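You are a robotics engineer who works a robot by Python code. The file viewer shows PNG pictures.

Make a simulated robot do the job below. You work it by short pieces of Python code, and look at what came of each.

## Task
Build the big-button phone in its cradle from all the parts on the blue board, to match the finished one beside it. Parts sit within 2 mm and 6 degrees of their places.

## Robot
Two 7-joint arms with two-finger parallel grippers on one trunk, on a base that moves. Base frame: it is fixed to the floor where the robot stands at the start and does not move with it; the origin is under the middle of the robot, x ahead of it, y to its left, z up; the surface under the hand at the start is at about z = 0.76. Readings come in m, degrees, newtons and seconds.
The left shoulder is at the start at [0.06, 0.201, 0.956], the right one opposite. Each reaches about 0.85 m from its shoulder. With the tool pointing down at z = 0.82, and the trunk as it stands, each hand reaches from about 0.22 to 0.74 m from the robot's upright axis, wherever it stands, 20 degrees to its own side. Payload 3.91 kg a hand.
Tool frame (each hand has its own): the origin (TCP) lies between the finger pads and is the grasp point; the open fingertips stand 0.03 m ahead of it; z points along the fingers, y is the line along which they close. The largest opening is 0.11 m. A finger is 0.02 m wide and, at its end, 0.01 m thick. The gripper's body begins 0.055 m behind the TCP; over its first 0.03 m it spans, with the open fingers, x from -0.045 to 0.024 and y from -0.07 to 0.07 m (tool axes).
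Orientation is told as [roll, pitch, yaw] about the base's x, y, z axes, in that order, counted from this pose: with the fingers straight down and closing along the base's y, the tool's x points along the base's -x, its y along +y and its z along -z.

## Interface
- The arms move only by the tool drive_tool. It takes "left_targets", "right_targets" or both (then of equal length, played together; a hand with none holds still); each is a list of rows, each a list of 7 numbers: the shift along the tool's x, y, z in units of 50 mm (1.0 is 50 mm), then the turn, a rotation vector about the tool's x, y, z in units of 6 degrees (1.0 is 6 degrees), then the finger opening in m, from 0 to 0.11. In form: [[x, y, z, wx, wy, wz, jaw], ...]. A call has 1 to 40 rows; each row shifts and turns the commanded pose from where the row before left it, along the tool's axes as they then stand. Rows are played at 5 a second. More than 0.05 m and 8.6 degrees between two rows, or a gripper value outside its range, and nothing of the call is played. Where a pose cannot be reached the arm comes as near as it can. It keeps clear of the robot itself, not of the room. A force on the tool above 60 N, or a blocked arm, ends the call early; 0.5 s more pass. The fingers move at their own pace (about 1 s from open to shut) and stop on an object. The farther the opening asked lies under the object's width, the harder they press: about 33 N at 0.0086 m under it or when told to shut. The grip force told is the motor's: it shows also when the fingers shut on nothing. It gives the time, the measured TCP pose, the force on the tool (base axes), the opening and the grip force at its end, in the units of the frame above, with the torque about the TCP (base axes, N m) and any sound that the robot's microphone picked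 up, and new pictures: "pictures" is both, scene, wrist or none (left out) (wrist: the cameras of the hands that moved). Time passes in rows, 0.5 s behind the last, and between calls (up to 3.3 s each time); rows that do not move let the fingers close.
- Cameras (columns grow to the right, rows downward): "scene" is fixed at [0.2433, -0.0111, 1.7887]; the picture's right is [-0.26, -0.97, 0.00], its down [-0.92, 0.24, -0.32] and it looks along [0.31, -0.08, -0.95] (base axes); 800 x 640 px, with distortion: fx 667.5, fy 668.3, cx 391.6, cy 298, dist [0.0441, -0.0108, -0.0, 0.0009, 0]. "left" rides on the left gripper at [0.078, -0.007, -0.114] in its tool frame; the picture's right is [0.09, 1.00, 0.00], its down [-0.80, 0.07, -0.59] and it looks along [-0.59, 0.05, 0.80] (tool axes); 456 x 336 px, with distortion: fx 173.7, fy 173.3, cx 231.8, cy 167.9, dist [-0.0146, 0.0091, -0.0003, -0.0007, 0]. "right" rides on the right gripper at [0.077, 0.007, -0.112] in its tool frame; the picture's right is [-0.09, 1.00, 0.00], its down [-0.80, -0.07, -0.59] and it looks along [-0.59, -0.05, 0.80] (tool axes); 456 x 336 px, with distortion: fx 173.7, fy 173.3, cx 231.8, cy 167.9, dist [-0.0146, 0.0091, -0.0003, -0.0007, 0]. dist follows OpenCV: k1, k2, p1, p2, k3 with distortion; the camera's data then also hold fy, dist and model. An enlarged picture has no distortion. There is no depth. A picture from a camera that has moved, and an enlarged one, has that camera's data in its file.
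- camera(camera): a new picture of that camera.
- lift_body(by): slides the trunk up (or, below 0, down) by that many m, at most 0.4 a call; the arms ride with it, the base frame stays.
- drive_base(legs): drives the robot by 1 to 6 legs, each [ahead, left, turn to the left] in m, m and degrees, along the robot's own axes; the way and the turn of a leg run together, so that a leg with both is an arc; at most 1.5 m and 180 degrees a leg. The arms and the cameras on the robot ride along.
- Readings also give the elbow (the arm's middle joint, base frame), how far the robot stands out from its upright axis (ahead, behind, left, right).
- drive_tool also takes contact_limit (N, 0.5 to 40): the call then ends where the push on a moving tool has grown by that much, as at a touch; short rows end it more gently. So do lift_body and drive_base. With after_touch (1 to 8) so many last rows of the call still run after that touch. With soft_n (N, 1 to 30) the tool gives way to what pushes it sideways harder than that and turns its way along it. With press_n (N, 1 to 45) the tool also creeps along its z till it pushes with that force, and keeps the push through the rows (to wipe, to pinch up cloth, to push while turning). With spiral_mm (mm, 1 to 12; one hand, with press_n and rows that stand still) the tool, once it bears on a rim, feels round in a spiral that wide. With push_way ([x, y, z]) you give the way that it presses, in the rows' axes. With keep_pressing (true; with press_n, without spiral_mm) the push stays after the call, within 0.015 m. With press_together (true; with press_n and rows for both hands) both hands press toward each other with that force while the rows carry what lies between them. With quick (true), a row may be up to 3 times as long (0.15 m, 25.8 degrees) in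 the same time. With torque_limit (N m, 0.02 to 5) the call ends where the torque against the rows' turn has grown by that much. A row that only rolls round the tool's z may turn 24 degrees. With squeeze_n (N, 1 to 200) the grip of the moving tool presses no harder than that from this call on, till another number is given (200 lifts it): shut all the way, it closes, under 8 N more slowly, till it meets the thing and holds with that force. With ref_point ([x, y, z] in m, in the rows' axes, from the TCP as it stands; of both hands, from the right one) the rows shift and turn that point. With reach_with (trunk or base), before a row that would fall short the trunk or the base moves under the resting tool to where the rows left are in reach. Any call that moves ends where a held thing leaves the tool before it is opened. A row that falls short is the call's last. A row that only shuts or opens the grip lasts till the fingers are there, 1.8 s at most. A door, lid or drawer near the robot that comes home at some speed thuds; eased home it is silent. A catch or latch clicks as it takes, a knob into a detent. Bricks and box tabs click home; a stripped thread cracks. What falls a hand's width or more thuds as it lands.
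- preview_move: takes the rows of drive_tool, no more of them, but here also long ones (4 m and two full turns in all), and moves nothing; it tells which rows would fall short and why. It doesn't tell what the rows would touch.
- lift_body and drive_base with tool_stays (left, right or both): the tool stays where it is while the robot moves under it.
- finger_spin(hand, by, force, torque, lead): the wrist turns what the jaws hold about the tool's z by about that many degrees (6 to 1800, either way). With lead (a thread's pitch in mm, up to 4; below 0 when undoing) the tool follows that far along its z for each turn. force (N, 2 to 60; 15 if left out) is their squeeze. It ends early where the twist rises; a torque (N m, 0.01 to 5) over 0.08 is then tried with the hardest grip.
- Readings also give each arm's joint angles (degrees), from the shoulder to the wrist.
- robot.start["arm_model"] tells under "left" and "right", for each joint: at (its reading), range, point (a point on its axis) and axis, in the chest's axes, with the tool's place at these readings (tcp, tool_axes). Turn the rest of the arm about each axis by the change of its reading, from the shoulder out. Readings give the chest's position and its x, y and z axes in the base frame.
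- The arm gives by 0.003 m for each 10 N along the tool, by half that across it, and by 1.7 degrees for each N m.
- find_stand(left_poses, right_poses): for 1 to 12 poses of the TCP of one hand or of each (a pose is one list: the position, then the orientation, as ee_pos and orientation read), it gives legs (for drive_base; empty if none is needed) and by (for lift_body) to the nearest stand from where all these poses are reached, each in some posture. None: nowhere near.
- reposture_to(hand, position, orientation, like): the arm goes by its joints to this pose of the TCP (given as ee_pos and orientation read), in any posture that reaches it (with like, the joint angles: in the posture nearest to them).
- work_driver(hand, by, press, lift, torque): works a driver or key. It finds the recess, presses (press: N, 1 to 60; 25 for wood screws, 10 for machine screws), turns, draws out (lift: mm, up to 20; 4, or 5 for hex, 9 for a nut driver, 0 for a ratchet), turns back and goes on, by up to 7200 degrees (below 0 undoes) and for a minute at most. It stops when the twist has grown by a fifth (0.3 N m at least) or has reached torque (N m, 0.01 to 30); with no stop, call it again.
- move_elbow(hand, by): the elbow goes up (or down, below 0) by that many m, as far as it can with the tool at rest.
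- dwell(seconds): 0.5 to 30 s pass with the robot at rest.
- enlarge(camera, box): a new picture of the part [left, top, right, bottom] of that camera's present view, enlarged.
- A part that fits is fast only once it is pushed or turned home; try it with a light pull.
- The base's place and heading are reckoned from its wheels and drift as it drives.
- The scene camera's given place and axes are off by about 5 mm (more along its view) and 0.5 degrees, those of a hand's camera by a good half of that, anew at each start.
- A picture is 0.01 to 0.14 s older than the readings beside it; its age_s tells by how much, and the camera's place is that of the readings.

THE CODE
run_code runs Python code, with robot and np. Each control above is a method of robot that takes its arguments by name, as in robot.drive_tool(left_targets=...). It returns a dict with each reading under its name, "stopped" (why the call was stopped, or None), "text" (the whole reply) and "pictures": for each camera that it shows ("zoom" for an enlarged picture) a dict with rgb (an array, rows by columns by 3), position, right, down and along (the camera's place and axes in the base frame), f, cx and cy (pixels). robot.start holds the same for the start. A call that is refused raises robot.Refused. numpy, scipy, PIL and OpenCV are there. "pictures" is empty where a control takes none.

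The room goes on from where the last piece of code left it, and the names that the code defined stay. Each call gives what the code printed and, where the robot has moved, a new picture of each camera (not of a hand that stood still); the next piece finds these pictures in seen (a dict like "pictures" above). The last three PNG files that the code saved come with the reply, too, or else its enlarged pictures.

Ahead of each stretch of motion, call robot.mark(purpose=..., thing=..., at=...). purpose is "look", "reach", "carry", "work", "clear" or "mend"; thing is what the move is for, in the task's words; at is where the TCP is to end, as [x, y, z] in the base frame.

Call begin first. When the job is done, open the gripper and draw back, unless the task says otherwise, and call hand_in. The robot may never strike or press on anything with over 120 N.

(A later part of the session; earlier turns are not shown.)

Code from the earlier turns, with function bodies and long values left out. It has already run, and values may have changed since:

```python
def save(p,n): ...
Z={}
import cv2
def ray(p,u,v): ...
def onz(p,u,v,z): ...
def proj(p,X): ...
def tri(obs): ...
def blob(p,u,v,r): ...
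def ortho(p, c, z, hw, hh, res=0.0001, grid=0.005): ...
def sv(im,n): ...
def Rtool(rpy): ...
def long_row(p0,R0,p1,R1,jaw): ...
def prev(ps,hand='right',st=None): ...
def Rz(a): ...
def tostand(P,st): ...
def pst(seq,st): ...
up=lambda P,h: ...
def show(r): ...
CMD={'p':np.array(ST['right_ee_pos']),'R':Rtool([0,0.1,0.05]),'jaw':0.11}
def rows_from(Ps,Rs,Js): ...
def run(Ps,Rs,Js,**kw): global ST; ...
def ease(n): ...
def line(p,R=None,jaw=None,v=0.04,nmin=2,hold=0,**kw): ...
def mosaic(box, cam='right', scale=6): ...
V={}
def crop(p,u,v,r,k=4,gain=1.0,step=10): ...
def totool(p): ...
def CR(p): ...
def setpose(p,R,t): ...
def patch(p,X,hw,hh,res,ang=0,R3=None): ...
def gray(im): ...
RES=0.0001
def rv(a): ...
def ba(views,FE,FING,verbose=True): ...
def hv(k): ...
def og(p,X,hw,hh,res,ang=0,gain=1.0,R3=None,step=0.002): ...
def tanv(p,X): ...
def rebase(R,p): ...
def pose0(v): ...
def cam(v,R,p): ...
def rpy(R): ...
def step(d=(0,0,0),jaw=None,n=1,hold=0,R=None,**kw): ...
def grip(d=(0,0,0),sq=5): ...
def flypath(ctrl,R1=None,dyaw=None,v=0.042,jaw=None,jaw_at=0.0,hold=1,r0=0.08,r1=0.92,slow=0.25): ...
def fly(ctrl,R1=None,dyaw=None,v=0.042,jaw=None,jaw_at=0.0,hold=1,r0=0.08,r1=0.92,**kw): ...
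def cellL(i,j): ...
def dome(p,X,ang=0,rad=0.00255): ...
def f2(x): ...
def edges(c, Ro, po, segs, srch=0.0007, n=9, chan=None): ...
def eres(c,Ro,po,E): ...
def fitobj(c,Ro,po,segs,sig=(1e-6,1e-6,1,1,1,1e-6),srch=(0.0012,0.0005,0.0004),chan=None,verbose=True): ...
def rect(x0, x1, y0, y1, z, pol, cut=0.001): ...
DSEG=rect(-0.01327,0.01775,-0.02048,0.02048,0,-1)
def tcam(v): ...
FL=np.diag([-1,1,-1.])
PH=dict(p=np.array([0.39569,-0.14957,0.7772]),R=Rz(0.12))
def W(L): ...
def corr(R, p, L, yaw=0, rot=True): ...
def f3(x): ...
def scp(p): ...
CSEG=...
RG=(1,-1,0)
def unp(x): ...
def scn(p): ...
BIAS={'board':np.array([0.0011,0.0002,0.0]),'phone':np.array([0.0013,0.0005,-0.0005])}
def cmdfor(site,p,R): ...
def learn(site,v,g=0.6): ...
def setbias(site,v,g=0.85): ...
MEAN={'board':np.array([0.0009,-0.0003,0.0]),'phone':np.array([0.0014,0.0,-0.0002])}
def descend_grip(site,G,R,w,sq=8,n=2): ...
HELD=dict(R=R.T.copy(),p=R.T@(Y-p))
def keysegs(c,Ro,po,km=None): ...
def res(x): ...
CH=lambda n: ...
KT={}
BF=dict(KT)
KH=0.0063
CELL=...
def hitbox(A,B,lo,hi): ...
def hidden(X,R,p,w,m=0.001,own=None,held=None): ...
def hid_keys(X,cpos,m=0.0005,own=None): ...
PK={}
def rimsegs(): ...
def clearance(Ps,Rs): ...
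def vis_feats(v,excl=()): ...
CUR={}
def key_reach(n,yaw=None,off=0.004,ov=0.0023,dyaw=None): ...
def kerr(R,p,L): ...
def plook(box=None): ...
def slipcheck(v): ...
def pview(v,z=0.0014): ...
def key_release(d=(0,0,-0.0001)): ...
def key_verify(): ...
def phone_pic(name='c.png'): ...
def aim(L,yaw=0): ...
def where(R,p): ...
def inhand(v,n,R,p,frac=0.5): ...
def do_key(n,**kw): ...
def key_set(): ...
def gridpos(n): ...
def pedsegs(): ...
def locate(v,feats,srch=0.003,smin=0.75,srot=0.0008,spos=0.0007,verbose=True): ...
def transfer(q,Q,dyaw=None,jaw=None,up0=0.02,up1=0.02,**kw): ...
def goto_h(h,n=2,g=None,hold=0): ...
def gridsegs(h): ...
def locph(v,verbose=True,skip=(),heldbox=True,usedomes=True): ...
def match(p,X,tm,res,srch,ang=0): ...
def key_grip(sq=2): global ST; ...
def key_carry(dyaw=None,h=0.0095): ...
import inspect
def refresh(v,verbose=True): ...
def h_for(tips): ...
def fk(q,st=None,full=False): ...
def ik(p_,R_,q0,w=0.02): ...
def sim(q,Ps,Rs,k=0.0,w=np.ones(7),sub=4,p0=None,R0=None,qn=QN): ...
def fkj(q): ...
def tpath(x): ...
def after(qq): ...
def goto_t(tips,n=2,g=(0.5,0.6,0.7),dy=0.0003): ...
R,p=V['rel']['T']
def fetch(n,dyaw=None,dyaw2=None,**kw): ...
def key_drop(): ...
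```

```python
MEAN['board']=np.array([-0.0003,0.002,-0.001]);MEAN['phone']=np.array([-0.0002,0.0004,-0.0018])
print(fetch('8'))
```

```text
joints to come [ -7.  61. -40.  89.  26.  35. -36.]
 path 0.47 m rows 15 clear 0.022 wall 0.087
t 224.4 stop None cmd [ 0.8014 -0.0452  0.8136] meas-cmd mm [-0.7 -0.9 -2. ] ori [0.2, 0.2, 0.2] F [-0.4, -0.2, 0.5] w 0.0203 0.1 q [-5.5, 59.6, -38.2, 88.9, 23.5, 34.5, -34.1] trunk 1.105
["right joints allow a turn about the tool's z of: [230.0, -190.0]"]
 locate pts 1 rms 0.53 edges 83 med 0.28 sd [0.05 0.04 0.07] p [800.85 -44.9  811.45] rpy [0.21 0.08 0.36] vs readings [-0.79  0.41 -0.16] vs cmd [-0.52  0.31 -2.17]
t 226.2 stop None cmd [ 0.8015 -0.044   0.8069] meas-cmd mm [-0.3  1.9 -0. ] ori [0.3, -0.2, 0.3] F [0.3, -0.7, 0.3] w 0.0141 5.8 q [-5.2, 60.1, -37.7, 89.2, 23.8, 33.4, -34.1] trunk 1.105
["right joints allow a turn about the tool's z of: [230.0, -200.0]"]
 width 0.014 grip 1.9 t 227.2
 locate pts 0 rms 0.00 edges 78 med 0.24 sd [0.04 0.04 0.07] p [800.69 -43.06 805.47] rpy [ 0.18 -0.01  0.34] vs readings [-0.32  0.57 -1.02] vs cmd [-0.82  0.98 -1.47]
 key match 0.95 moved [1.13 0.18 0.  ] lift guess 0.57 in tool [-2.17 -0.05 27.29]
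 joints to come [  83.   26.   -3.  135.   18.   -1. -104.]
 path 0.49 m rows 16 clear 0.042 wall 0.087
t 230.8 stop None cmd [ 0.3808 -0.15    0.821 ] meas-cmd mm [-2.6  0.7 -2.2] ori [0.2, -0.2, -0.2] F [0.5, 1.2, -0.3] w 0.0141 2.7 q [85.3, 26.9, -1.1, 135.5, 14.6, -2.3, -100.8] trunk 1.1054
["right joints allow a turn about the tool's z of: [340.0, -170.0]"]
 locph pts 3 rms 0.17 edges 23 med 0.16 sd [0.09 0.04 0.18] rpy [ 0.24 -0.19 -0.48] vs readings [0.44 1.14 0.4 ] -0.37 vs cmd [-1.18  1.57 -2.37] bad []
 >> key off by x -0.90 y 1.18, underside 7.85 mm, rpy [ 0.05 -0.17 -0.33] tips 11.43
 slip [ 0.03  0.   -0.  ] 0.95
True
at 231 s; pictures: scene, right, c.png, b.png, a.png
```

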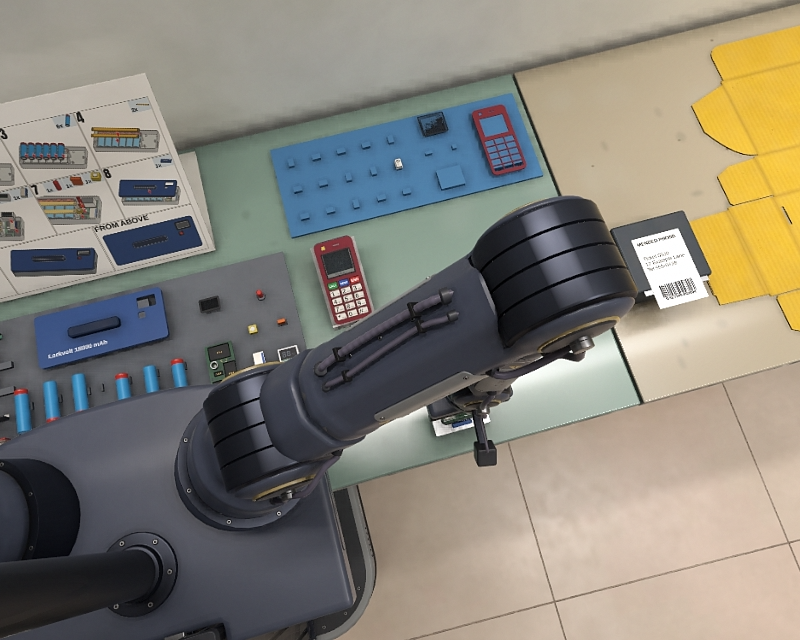

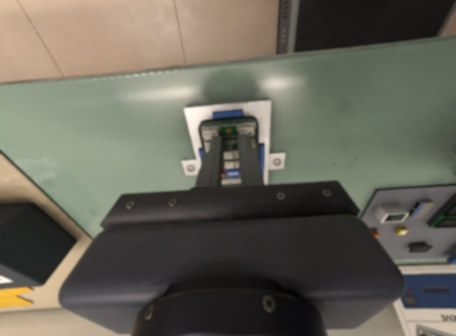

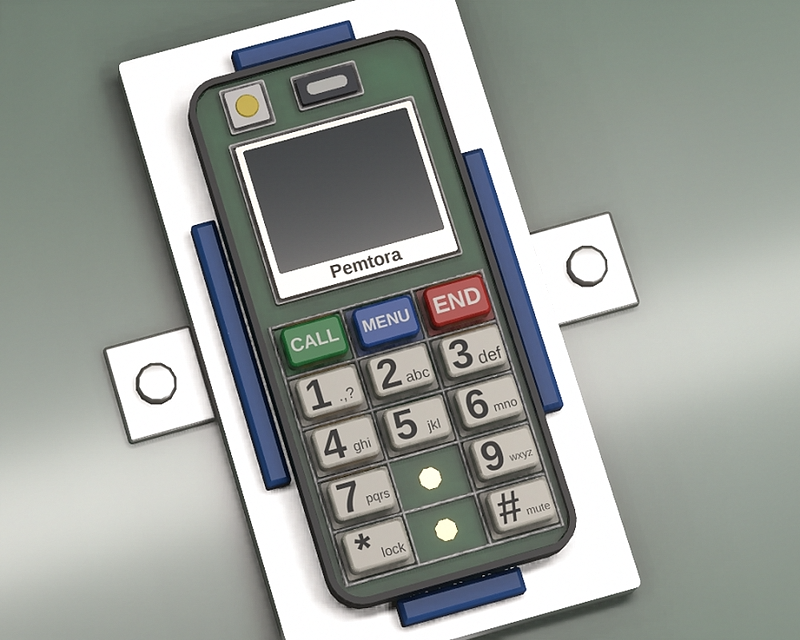

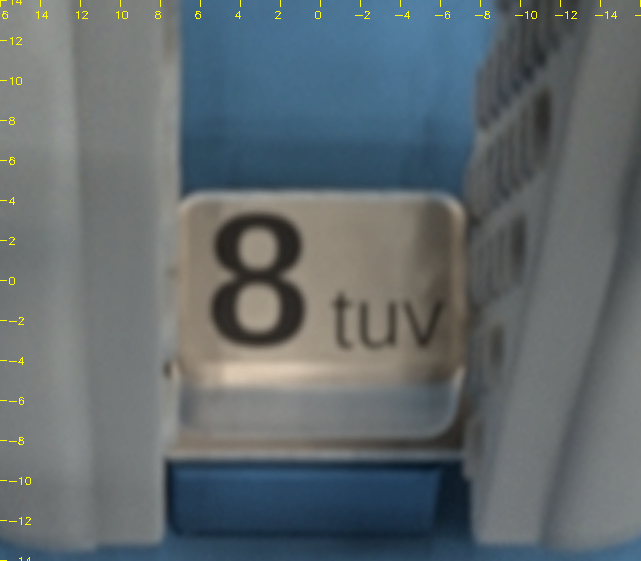

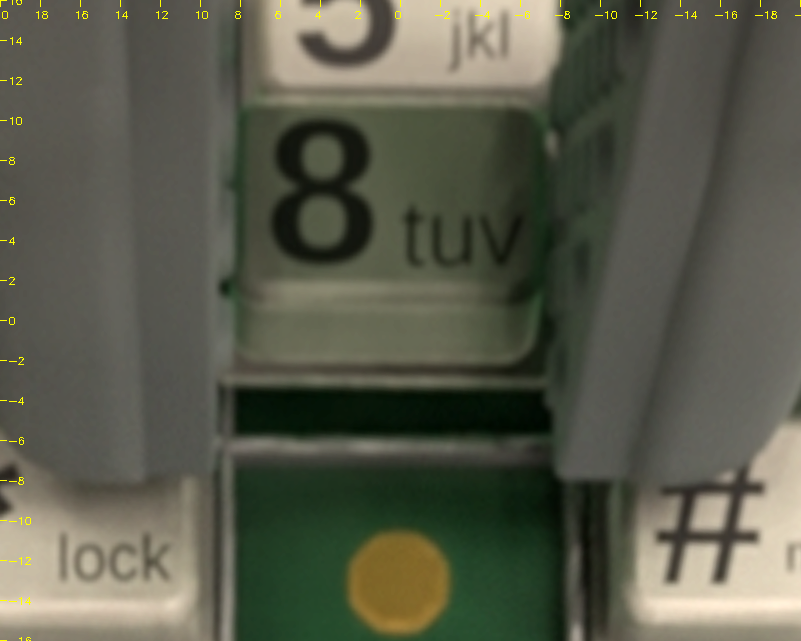

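```python
key_drop()
```

```text
t 231.6 stop None cmd [ 0.3813 -0.1504  0.8173] meas-cmd mm [-1.  -0.6 -1.7] ori [0.2, -0.2, -0.3] F [-0.3, 0.2, 0.1] w 0.0141 2.4 q [85.2, 27.6, -1.0, 135.1, 14.7, -2.6, -100.6] trunk 1.1054
["right joints allow a turn about the tool's z of: [340.0, -170.0]"]
 locph pts 3 rms 0.17 edges 23 med 0.10 sd [0.09 0.04 0.17] rpy [ 0.23 -0.22 -0.53] vs readings [-0.15  1.31  0.13] -0.37 vs cmd [-0.64  1.15 -1.72] bad []
 >> key off by x 0.15 y 0.35, underside 4.80 mm, rpy [ 0.04 -0.21 -0.38] tips 8.38
 slip [ 0.03  0.   -0.  ] 0.96
t 233.0 stop None cmd [ 0.3812 -0.1504  0.817 ] meas-cmd mm [-1.1 -0.6 -1.2] ori [0.4, 0.1, -0.2] F [0.2, -0.1, 0.0] w 0.0174 0.1 q [84.4, 27.5, -1.7, 135.0, 14.8, -2.3, -100.6] trunk 1.1054
["right joints allow a turn about the tool's z of: [340.0, -170.0]"]
 locph pts 4 rms 0.17 edges 24 med 0.26 sd [0.09 0.04 0.17] rpy [ 0.44  0.05 -0.54] vs readings [-0.62  1.72  0.25] -0.39 vs cmd [-0.63  1.22 -1.15] bad []
 == 8 seated? legend off by [ 0.07 -0.12  0.  ] score 0.95
tips 8.605264530988531 [-14.709    0.3455  38.6053]
at 233 s; pictures: scene, right, a.png
```

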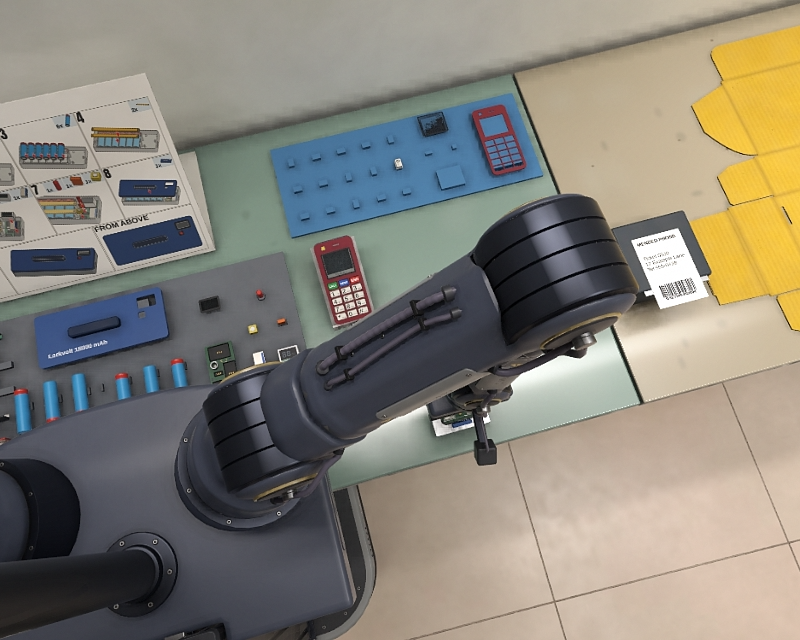

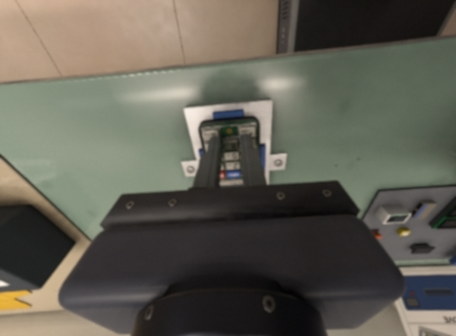

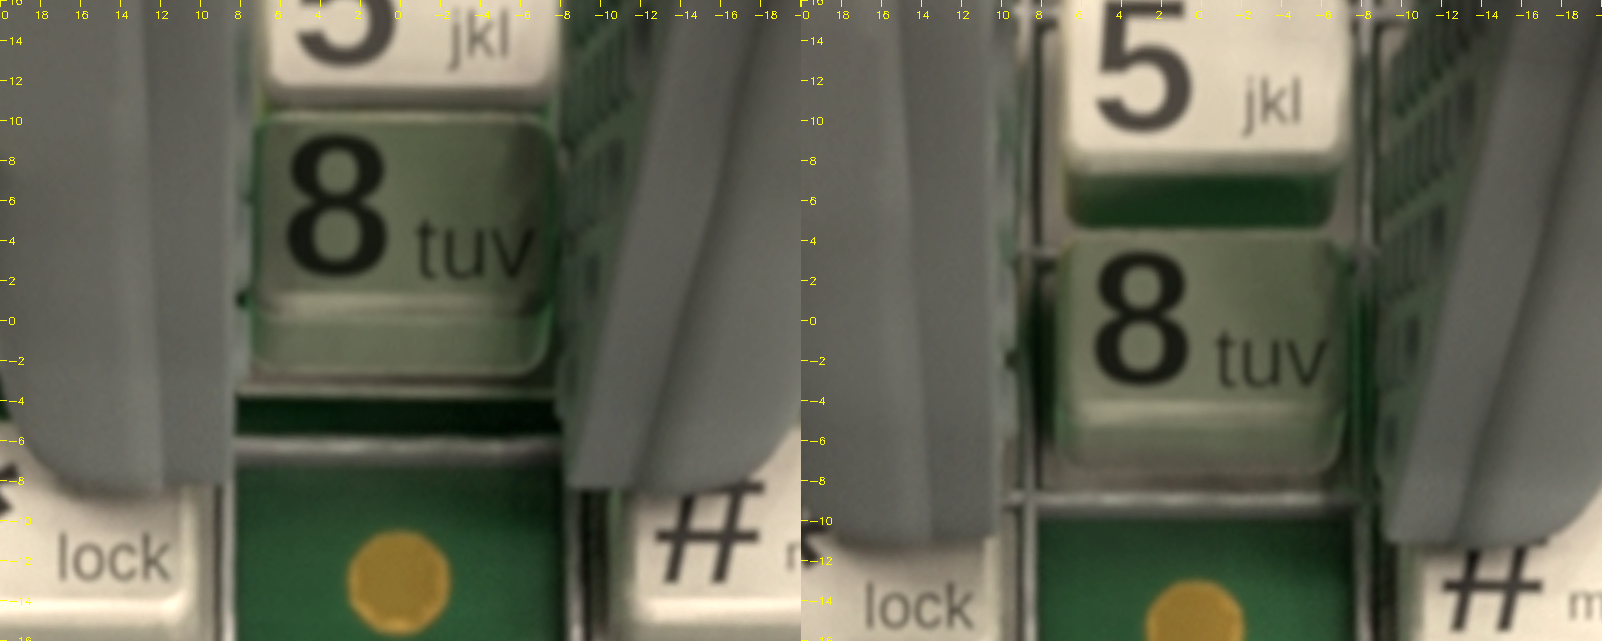

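```python
v=V['rel'];c=cam(v,*v['T']);a=rpy(PH['R']@FL)[2];ims=[]
for nm,L in dict(rimL=(-0.0335,0.0268,0.002),rimR=(-0.0335,-0.0268,0.002),blkL=(-0.0415,0.0125,-0.0035),blkR=(-0.0415,-0.0125,-0.0035)).items():
    tm,ok=patch(c,W(L),0.0045,0.0045,RES,a);PK[nm]=dict(L=np.array(L),tm=tm,ang=0);ims.append(cv2.resize(np.clip(tm,0,255).astype(np.uint8),(300,300)))
sv(np.hstack(ims),'d.png')
exec(inspect.getsource(refresh).replace("        L=cellL(*CELL[n])+[0,0,KTOP];P","        if n not in CELL: continue\n        L=cellL(*CELL[n])+[0,0,KTOP];P"))
MEAN['board']=np.array([-0.0003,0.0014,-0.0011]);MEAN['phone']=np.array([-0.0006,0.0009,-0.0017])
if key_reach('0',yaw=-90,off=0.001,ov=0.0025,dyaw=-90):
    phone_pic();v=V['hov'];sv(og(cam(v,*v['T']),KT['0']['X'],0.02,0.016,0.00005,gain=1.5),'a.png')
```

```text
joints to come [  2.  69. -59.  74.  48.  51.  31.]
 path 0.46 m rows 16 clear 0.060 wall 0.071
t 236.7 stop None cmd [ 0.8019 -0.1751  0.8137] meas-cmd mm [-1.7  1.6 -0. ] ori [0.1, 0.0, -89.6] F [0.2, -0.8, 0.0] w 0.0208 0.2 q [2.6, 67.0, -56.2, 75.6, 45.2, 48.8, 31.7] trunk 1.1046
["right joints allow a turn about the tool's z of: [150.0, -260.0]"]
 locate pts 1 rms 0.22 edges 60 med 0.23 sd [0.04 0.05 0.08] p [ 800.89 -173.49  812.01] rpy [  0.1    0.01 -89.56] vs readings [ 0.13  1.32 -1.78] vs cmd [-0.97  1.57 -1.69]
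at 237 s; pictures: scene, right, d.png, c.png, a.png
```

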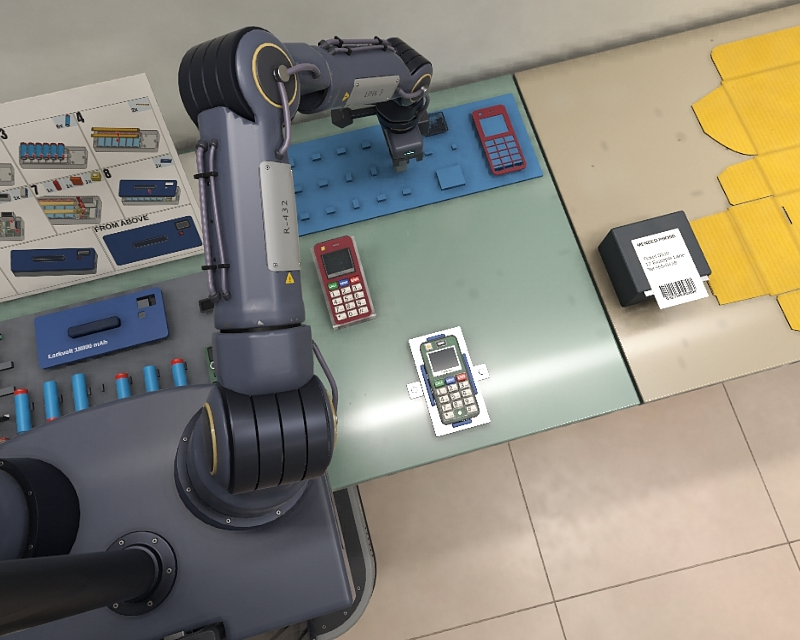

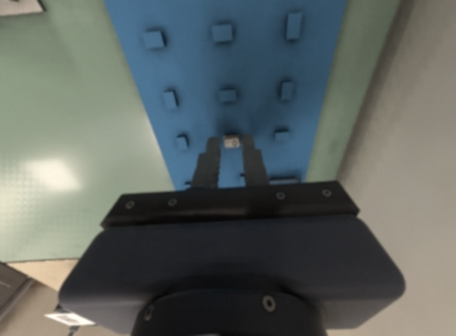

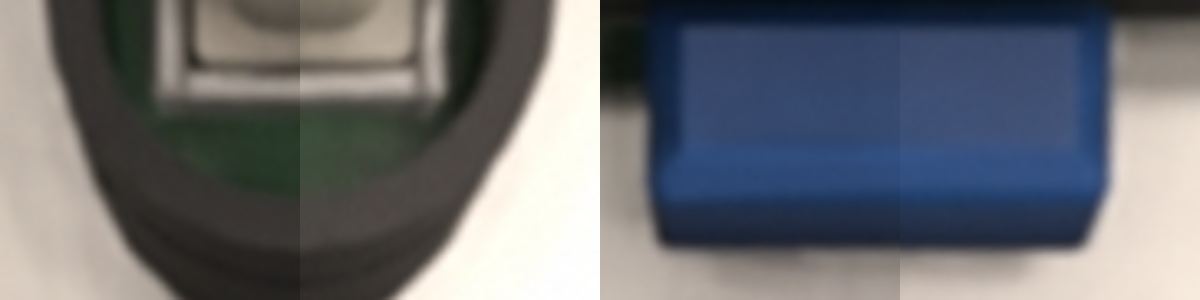

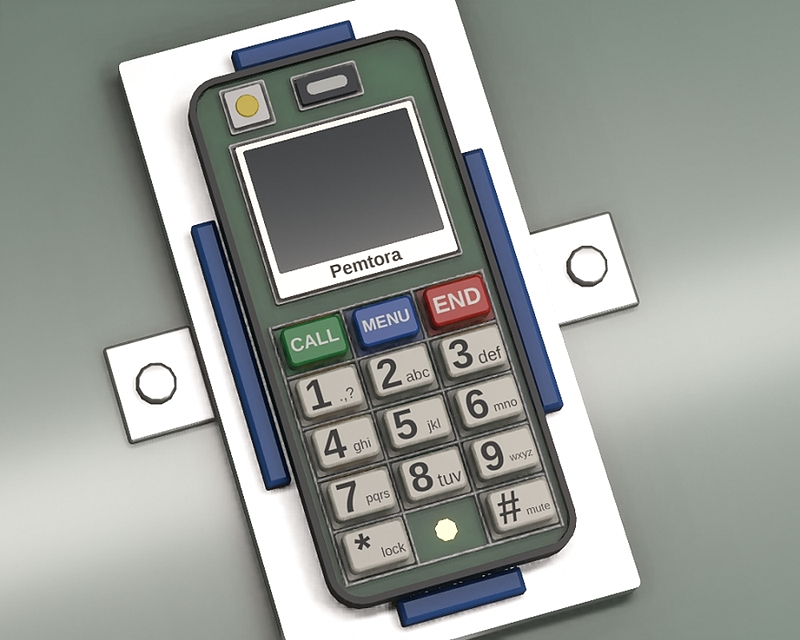

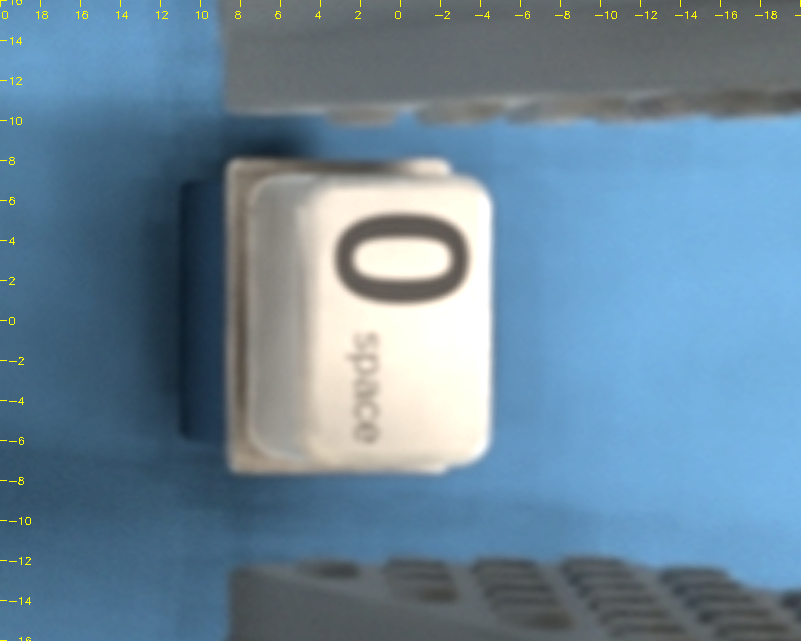

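```python
sv(key_grip(),'b.png');BF.pop('0');print(CUR['ok'])
if CUR['ok']:
    print(key_carry(dyaw=90,h=h_for(0.012)));sv(pview(V['ph']),'a.png')
```

```text
t 238.0 stop None cmd [ 0.8023 -0.1752  0.8066] meas-cmd mm [-1.5  0.6 -0.5] ori [-0.1, 0.0, -89.6] F [-0.5, 0.1, -0.9] w 0.0186 0.0 q [2.8, 68.4, -56.9, 74.9, 46.8, 49.2, 31.2] trunk 1.1049
["right joints allow a turn about the tool's z of: [150.0, -260.0]"]
 width 0.0144 grip 3.2 t 238.6
 locate pts 0 rms 0.00 edges 31 med 0.16 sd [0.05 0.09 0.08] p [ 801.25 -176.6   805.26] rpy [ -0.09   0.06 -89.58] vs readings [-0.05 -1.28 -1.32] vs cmd [-1.09 -1.41 -1.36]
 KEY NOT MATCHED
False
at 239 s; pictures: scene, right, b.png
```

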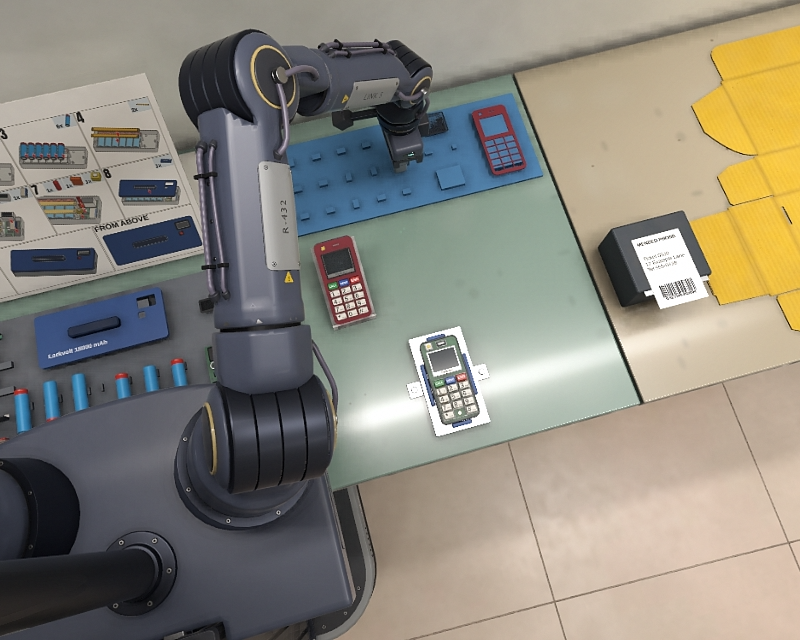

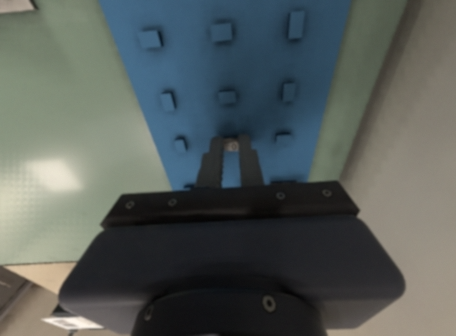

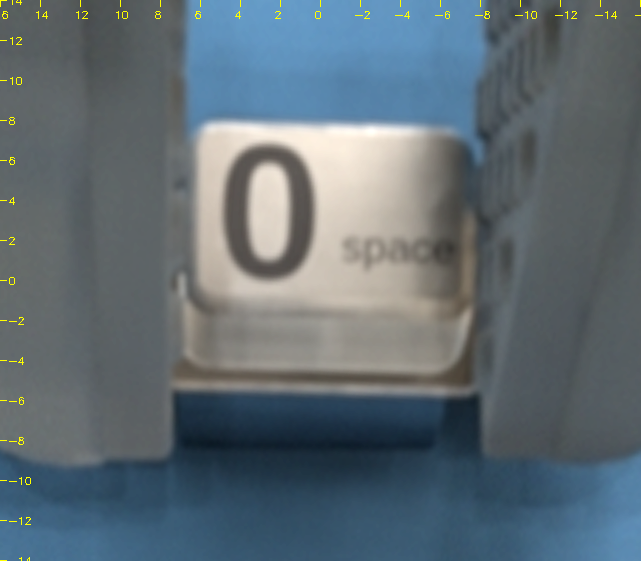

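```python
v=V['grip'];print(pose0(v)[1]*1000,v['tcp'],v['position'])
v2=dict(v);sh=np.array([0.0,0.0017,-0.0005]);v2['tcp']=v['tcp']+sh;v2['position']=v['position']+sh
R,p=locate(v2,{});V['grip']=v2
im=inhand(v2,'0',R,p);print(CUR['ok'])
c=cam(v2,R,p);X=p+R@HELD['p']
sv(np.hstack([im,og(c,X,0.009,0.014,0.00005,gain=1.5,R3=R@FL)]),'a.png')
for ang in np.arange(-4,4.1,1):
    uv,s_,Y=match(c,X,KT['0']['tm'][:,4:-4],RES,0.001,rpy(R)[2]+ang);print(ang,round(s_,3),end='; ')
```

```text
[ 801.2963 -175.3199  806.5736] [ 0.8008 -0.1746  0.8061] [ 0.8076 -0.0977  0.9206]
 locate pts 0 rms 0.00 edges 60 med 0.19 sd [0.04 0.04 0.07] p [ 801.25 -173.76  805.25] rpy [ -0.1    0.06 -89.58] vs readings [-0.04 -0.14 -0.82] vs cmd [-1.08  1.42 -1.37]
 key match 0.96 moved [-0.47 -0.53  0.  ] lift guess 0.26 in tool [-1.31 -0.11 27.38]
True
-4.0 0.939; -3.0 0.953; -2.0 0.963; -1.0 0.967; 0.0 0.968; 1.0 0.959; 2.0 0.949; 3.0 0.935; 4.0 0.919;
at 239 s; pictures: a.png
```

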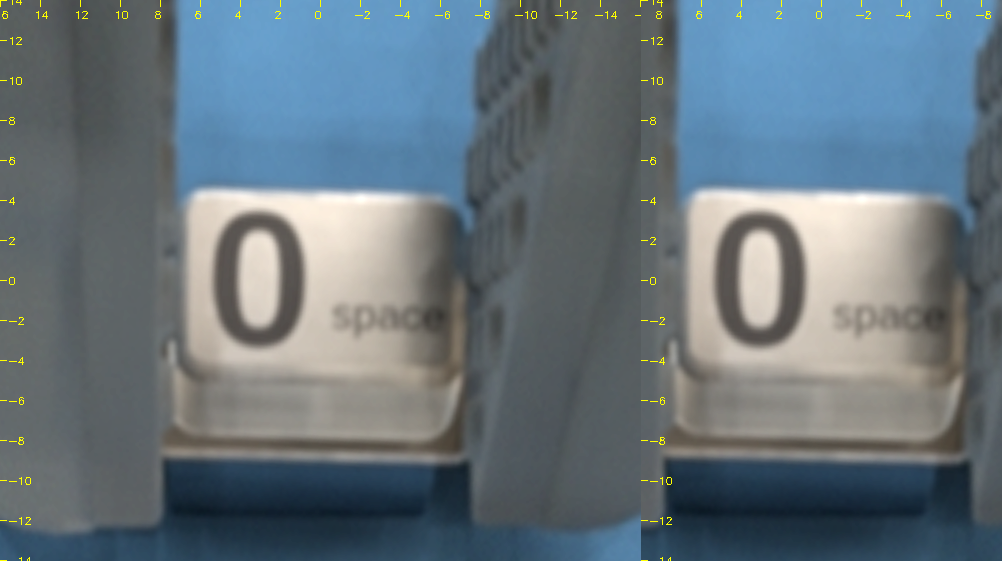

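```python
print(key_carry(dyaw=90,h=h_for(0.012)));sv(pview(V['ph']),'a.png');save(V['ph'],'b.png')
```

```text
joints to come [  88.   27.   -1.  136.   15.   -2. -103.]
 path 0.47 m rows 16 clear 0.060 wall 0.071
t 242.1 stop None cmd [ 0.3696 -0.1503  0.8209] meas-cmd mm [ 0.6 -1.7 -2.5] ori [-0.1, -0.1, -0.2] F [-1.3, 0.1, 0.3] w 0.0144 3.2 q [88.5, 26.4, 0.0, 135.3, 12.1, -1.8, -100.5] trunk 1.1053
["right joints allow a turn about the tool's z of: [350.0, -170.0]"]
 locph pts 3 rms 0.35 edges 8 med 0.25 sd [0.18 0.07 0.35] rpy [-0.02 -0.06 -0.34] vs readings [-0.4   1.07  0.36] -0.16 vs cmd [ 0.06 -0.82 -1.98] bad []
 >> key off by x 0.72 y -1.68, underside 8.04 mm, rpy [ 0.09 -0.12 -0.19] tips 11.72
 slip [ 0.04  0.01 -0.  ] 0.96
True
at 242 s; pictures: scene, right, a.png, b.png
```

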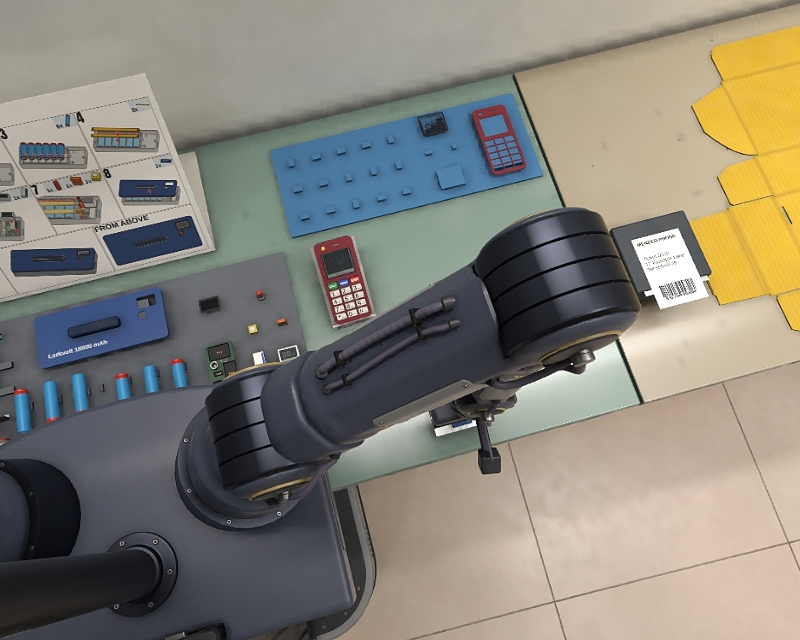

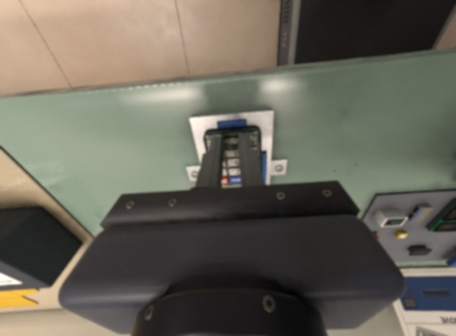

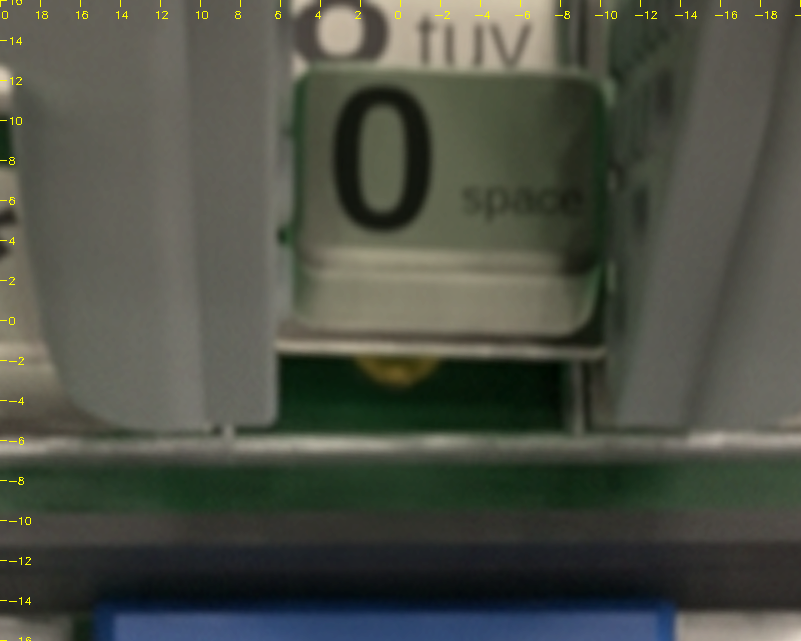

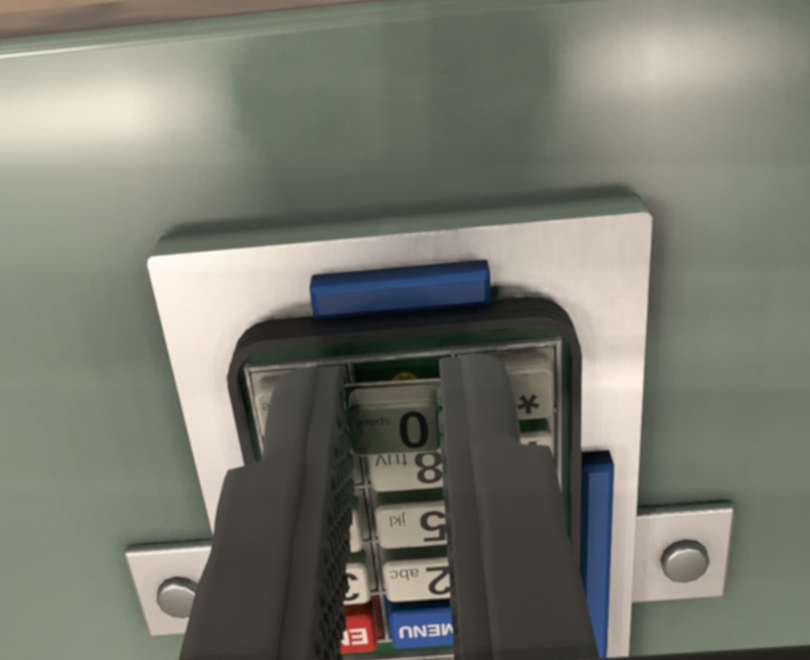

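```python
s_=inspect.getsource(locph).replace("P=W(f['L']);ring=P+np.array(","P=W(f['L']);ring=P+f.get('rs',1)*np.array(");exec(s_)
for nm in('rimL','rimR'): PK[nm]['rs']=0.45
for nm in('5','2'): PK[nm]['rs']=0.7
v=plook()
e=v['T'][1]-v['cmdp'];BIAS['phone']=MEAN['phone']+np.array([0.5,0.6,0.7])*(e-MEAN['phone'])
t,Rg=aim(cellL(*CELL['0'])+[0,0.0001,KH+h_for(0.008)]);q,Q=cmdfor('phone',t,Rg);p=CMD['p']
run([p+(q-p)*[0.9,0.9,0.35],q],[Q,Q],[CMD['jaw']]*2)
v=plook();slipcheck(v);sv(pview(v),'a.png')
```

```text
locph pts 5 rms 0.34 edges 8 med 0.26 sd [0.14 0.06 0.25] rpy [-0.01 -0.06 -0.48] vs readings [-0.49  1.04  0.46] -0.3 vs cmd [-0.03 -0.85 -1.88] bad []
 >> key off by x 0.63 y -1.71, underside 8.15 mm, rpy [ 0.09 -0.12 -0.33] tips 11.82
t 242.8 stop None cmd [ 0.3693 -0.1492  0.817 ] meas-cmd mm [-0.2 -1.7 -1.5] ori [0.0, 0.0, -0.3] F [-0.7, -0.1, 0.4] w 0.0144 3.4 q [89.1, 27.4, 0.5, 135.3, 11.8, -2.8, -100.4] trunk 1.1053
["right joints allow a turn about the tool's z of: [350.0, -170.0]"]
 locph pts 6 rms 0.35 edges 5 med 0.28 sd [0.13 0.06 0.23] rpy [ 0.04  0.05 -0.65] vs readings [-0.29  1.46 -0.24] -0.41 vs cmd [-0.46 -0.22 -1.94] bad []
 >> key off by x -0.14 y 0.08, underside 4.21 mm, rpy [ 0.14 -0.01 -0.5 ] tips 7.89
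 slip [0.03 0.01 0.  ] 0.96
at 243 s; pictures: scene, right, a.png
```

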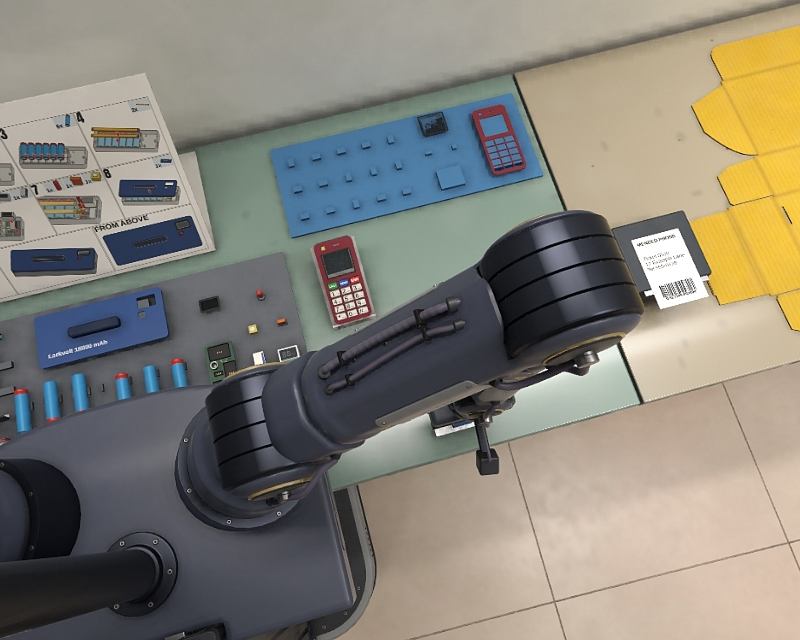

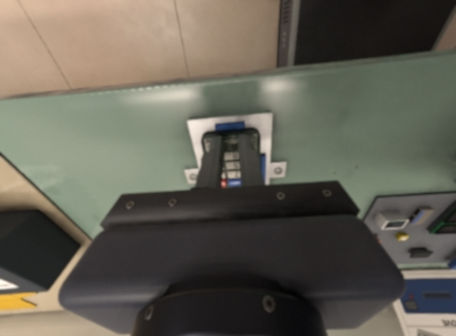

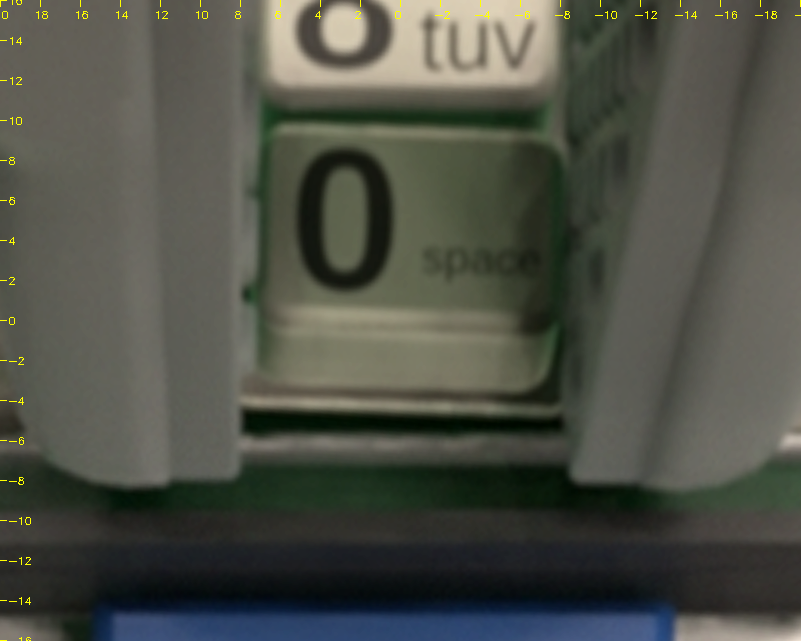

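```python
sv(key_release((0.0001,0.0001,-0.0001)),'a.png');R,p=V['rel']['T'];print('tips',(p[2]-0.03-PH['p'][2])*1000,PH['R'].T@(p-PH['p'])*1000)
Z['b']=robot.enlarge(camera='scene',box=[405,90,545,202])['pictures']['zoom'];save(Z['b'],'b.png')
Z['smp']=robot.enlarge(camera='scene',box=[285,230,405,332])['pictures']['zoom'];save(Z['smp'],'c.png')
```

```text
t 243.6 stop None cmd [ 0.3694 -0.1491  0.8169] meas-cmd mm [ 1.  -1.7 -1.2] ori [0.0, 0.0, -0.3] F [0.9, -0.2, 0.2] w 0.0182 0.1 q [88.6, 27.5, 0.2, 135.2, 12.0, -2.7, -100.3] trunk 1.1053
["right joints allow a turn about the tool's z of: [350.0, -170.0]"]
 locph pts 7 rms 0.31 edges 5 med 0.28 sd [0.14 0.06 0.24] rpy [ 0.11  0.04 -0.63] vs readings [-0.63  0.93  0.03] -0.42 vs cmd [ 0.26 -0.79 -2.27] bad []
 == 0 seated? legend off by [ 0.26 -0.09  0.  ] score 0.96
tips 7.454933248334794 [-25.6124  -0.3467  37.4549]
at 244 s; pictures: scene, right, a.png, b.png, c.png
```

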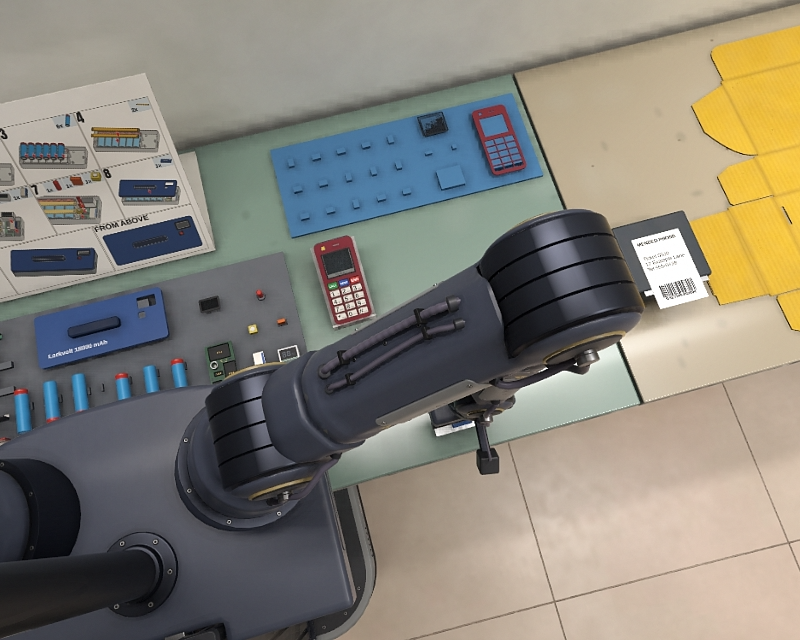

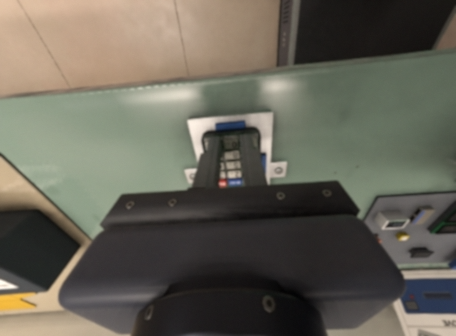

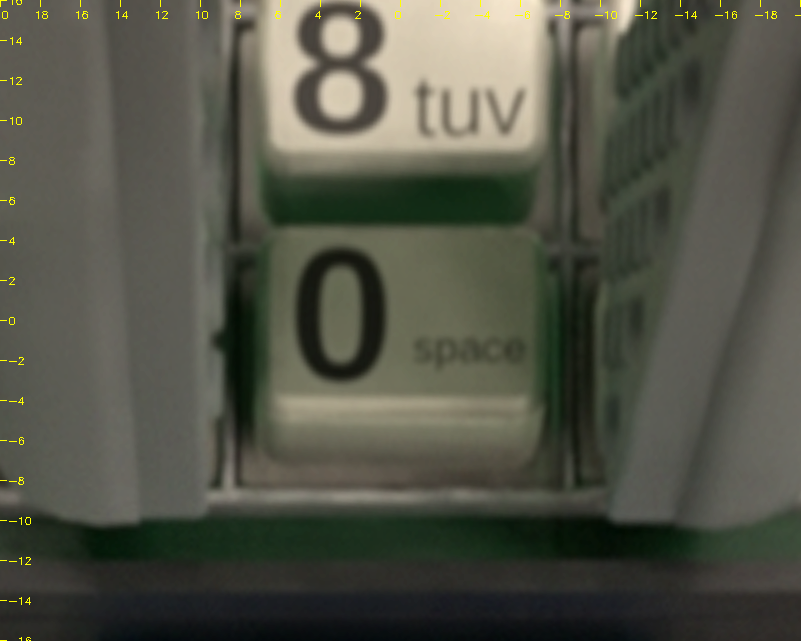

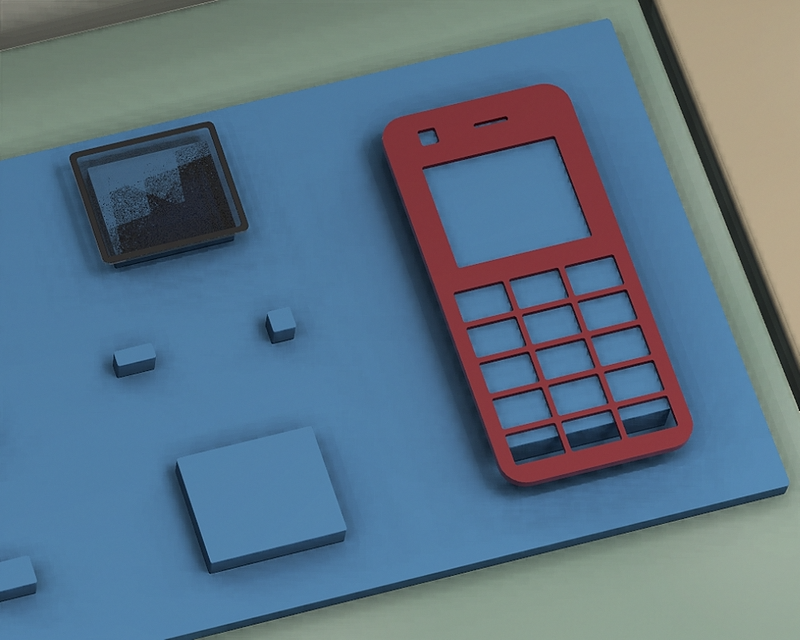

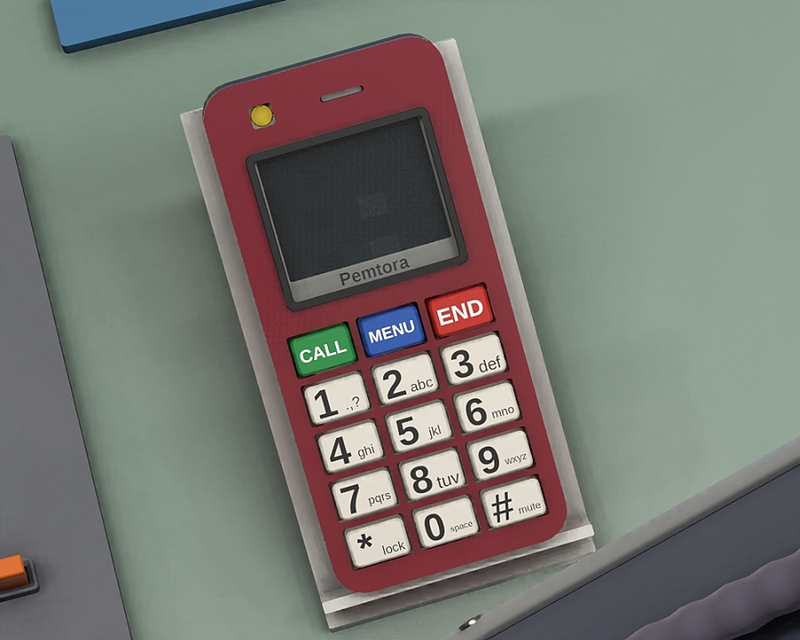

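```python
print(len(CSEG),RG)
for s in CSEG[:16]: print(np.round(np.array(s[0])*1000,2),np.round(np.array(s[1])*1000,2),s[2])
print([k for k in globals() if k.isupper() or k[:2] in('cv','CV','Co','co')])
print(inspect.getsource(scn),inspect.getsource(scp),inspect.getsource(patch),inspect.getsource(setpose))
print(DSEG)
```

```text
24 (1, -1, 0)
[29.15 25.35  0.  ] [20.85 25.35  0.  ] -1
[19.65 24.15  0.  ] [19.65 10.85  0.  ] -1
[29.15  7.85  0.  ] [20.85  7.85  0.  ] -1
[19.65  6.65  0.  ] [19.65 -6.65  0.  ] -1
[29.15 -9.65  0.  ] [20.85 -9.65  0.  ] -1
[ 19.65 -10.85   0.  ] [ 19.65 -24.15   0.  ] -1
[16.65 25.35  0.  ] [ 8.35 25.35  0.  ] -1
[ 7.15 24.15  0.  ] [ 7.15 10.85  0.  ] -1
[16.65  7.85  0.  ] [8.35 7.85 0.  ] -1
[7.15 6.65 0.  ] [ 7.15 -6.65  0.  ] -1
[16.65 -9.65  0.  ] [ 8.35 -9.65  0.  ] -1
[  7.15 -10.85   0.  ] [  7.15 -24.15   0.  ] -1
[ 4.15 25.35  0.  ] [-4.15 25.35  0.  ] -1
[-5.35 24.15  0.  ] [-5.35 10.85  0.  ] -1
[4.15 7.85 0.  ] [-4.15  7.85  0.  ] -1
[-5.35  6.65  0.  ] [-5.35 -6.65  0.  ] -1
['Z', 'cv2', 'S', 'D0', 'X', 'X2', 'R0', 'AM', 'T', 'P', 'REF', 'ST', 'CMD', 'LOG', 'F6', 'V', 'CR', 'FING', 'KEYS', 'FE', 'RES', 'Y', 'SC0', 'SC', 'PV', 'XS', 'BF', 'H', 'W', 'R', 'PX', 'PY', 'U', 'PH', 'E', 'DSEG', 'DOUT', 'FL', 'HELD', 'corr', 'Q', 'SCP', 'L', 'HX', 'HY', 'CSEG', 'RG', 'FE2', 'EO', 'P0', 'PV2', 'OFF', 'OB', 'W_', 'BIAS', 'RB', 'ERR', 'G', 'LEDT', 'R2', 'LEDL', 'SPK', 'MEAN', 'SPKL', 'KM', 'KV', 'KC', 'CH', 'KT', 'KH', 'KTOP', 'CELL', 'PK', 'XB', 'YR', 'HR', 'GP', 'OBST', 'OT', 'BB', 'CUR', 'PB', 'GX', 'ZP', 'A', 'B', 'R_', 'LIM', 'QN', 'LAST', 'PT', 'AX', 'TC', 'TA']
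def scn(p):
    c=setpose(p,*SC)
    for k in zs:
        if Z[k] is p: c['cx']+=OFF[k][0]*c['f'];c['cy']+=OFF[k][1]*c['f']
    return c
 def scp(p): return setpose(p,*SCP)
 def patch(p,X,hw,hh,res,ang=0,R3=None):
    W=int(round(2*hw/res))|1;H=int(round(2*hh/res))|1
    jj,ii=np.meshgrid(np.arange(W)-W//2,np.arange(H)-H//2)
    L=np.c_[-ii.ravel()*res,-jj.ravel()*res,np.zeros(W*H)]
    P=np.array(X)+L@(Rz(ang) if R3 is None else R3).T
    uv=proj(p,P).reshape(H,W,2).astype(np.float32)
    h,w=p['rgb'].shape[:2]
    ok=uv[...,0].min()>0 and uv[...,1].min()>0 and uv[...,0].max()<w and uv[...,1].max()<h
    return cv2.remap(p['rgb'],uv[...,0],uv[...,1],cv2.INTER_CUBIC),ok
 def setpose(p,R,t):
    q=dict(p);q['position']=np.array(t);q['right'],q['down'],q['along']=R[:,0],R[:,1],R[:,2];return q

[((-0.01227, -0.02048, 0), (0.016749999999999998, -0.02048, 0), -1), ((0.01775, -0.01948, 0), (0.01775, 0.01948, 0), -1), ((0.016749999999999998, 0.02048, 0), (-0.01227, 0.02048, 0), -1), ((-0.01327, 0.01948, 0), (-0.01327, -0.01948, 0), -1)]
at 244 s; pictures: none, as the robot has not moved
```

```python
CV=dict(p=np.array([0.7731,-0.3533,0.7750]),R=Rz(0.02))
G=CV['p']+[0.02825,0,0.03-0.003];Rg=Rtool([0,0,0.0])
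robot.mark(purpose='reach',thing='the front cover',at=G.tolist())
BIAS['board']=np.array([-0.0003,0.0012,-0.0012])
q,Q=cmdfor('board',G+[0,0,0.009],Rg)
r=transfer(q,Q,jaw=0.074)
if r:
    phone_pic();v=V['cov']=mosaic([150,60,312,190]);save(v,'a.png')
    R,p=pose0(v);sv(og(cam(v,R,p),CV['p']+[0.01,0,0],0.045,0.055,0.000125,gain=1.5,step=0.005),'b.png')
```

```text
joints to come [ 38.  71. -31.  30.  16.  67. -49.]
 path 0.51 m rows 16 clear 0.110 wall 0.086
t 247.8 stop None cmd [ 0.8016 -0.3545  0.8122] meas-cmd mm [-1.   0.1 -1. ] ori [0.2, 0.1, 0.1] F [0.3, 0.1, 0.0] w 0.0745 0.2 q [36.9, 70.5, -32.5, 32.1, 18.0, 66.3, -50.3] trunk 1.104
["right joints allow a turn about the tool's z of: [230.0, -130.0]"]
at 248 s; pictures: scene, right, c.png, a.png, b.png
```

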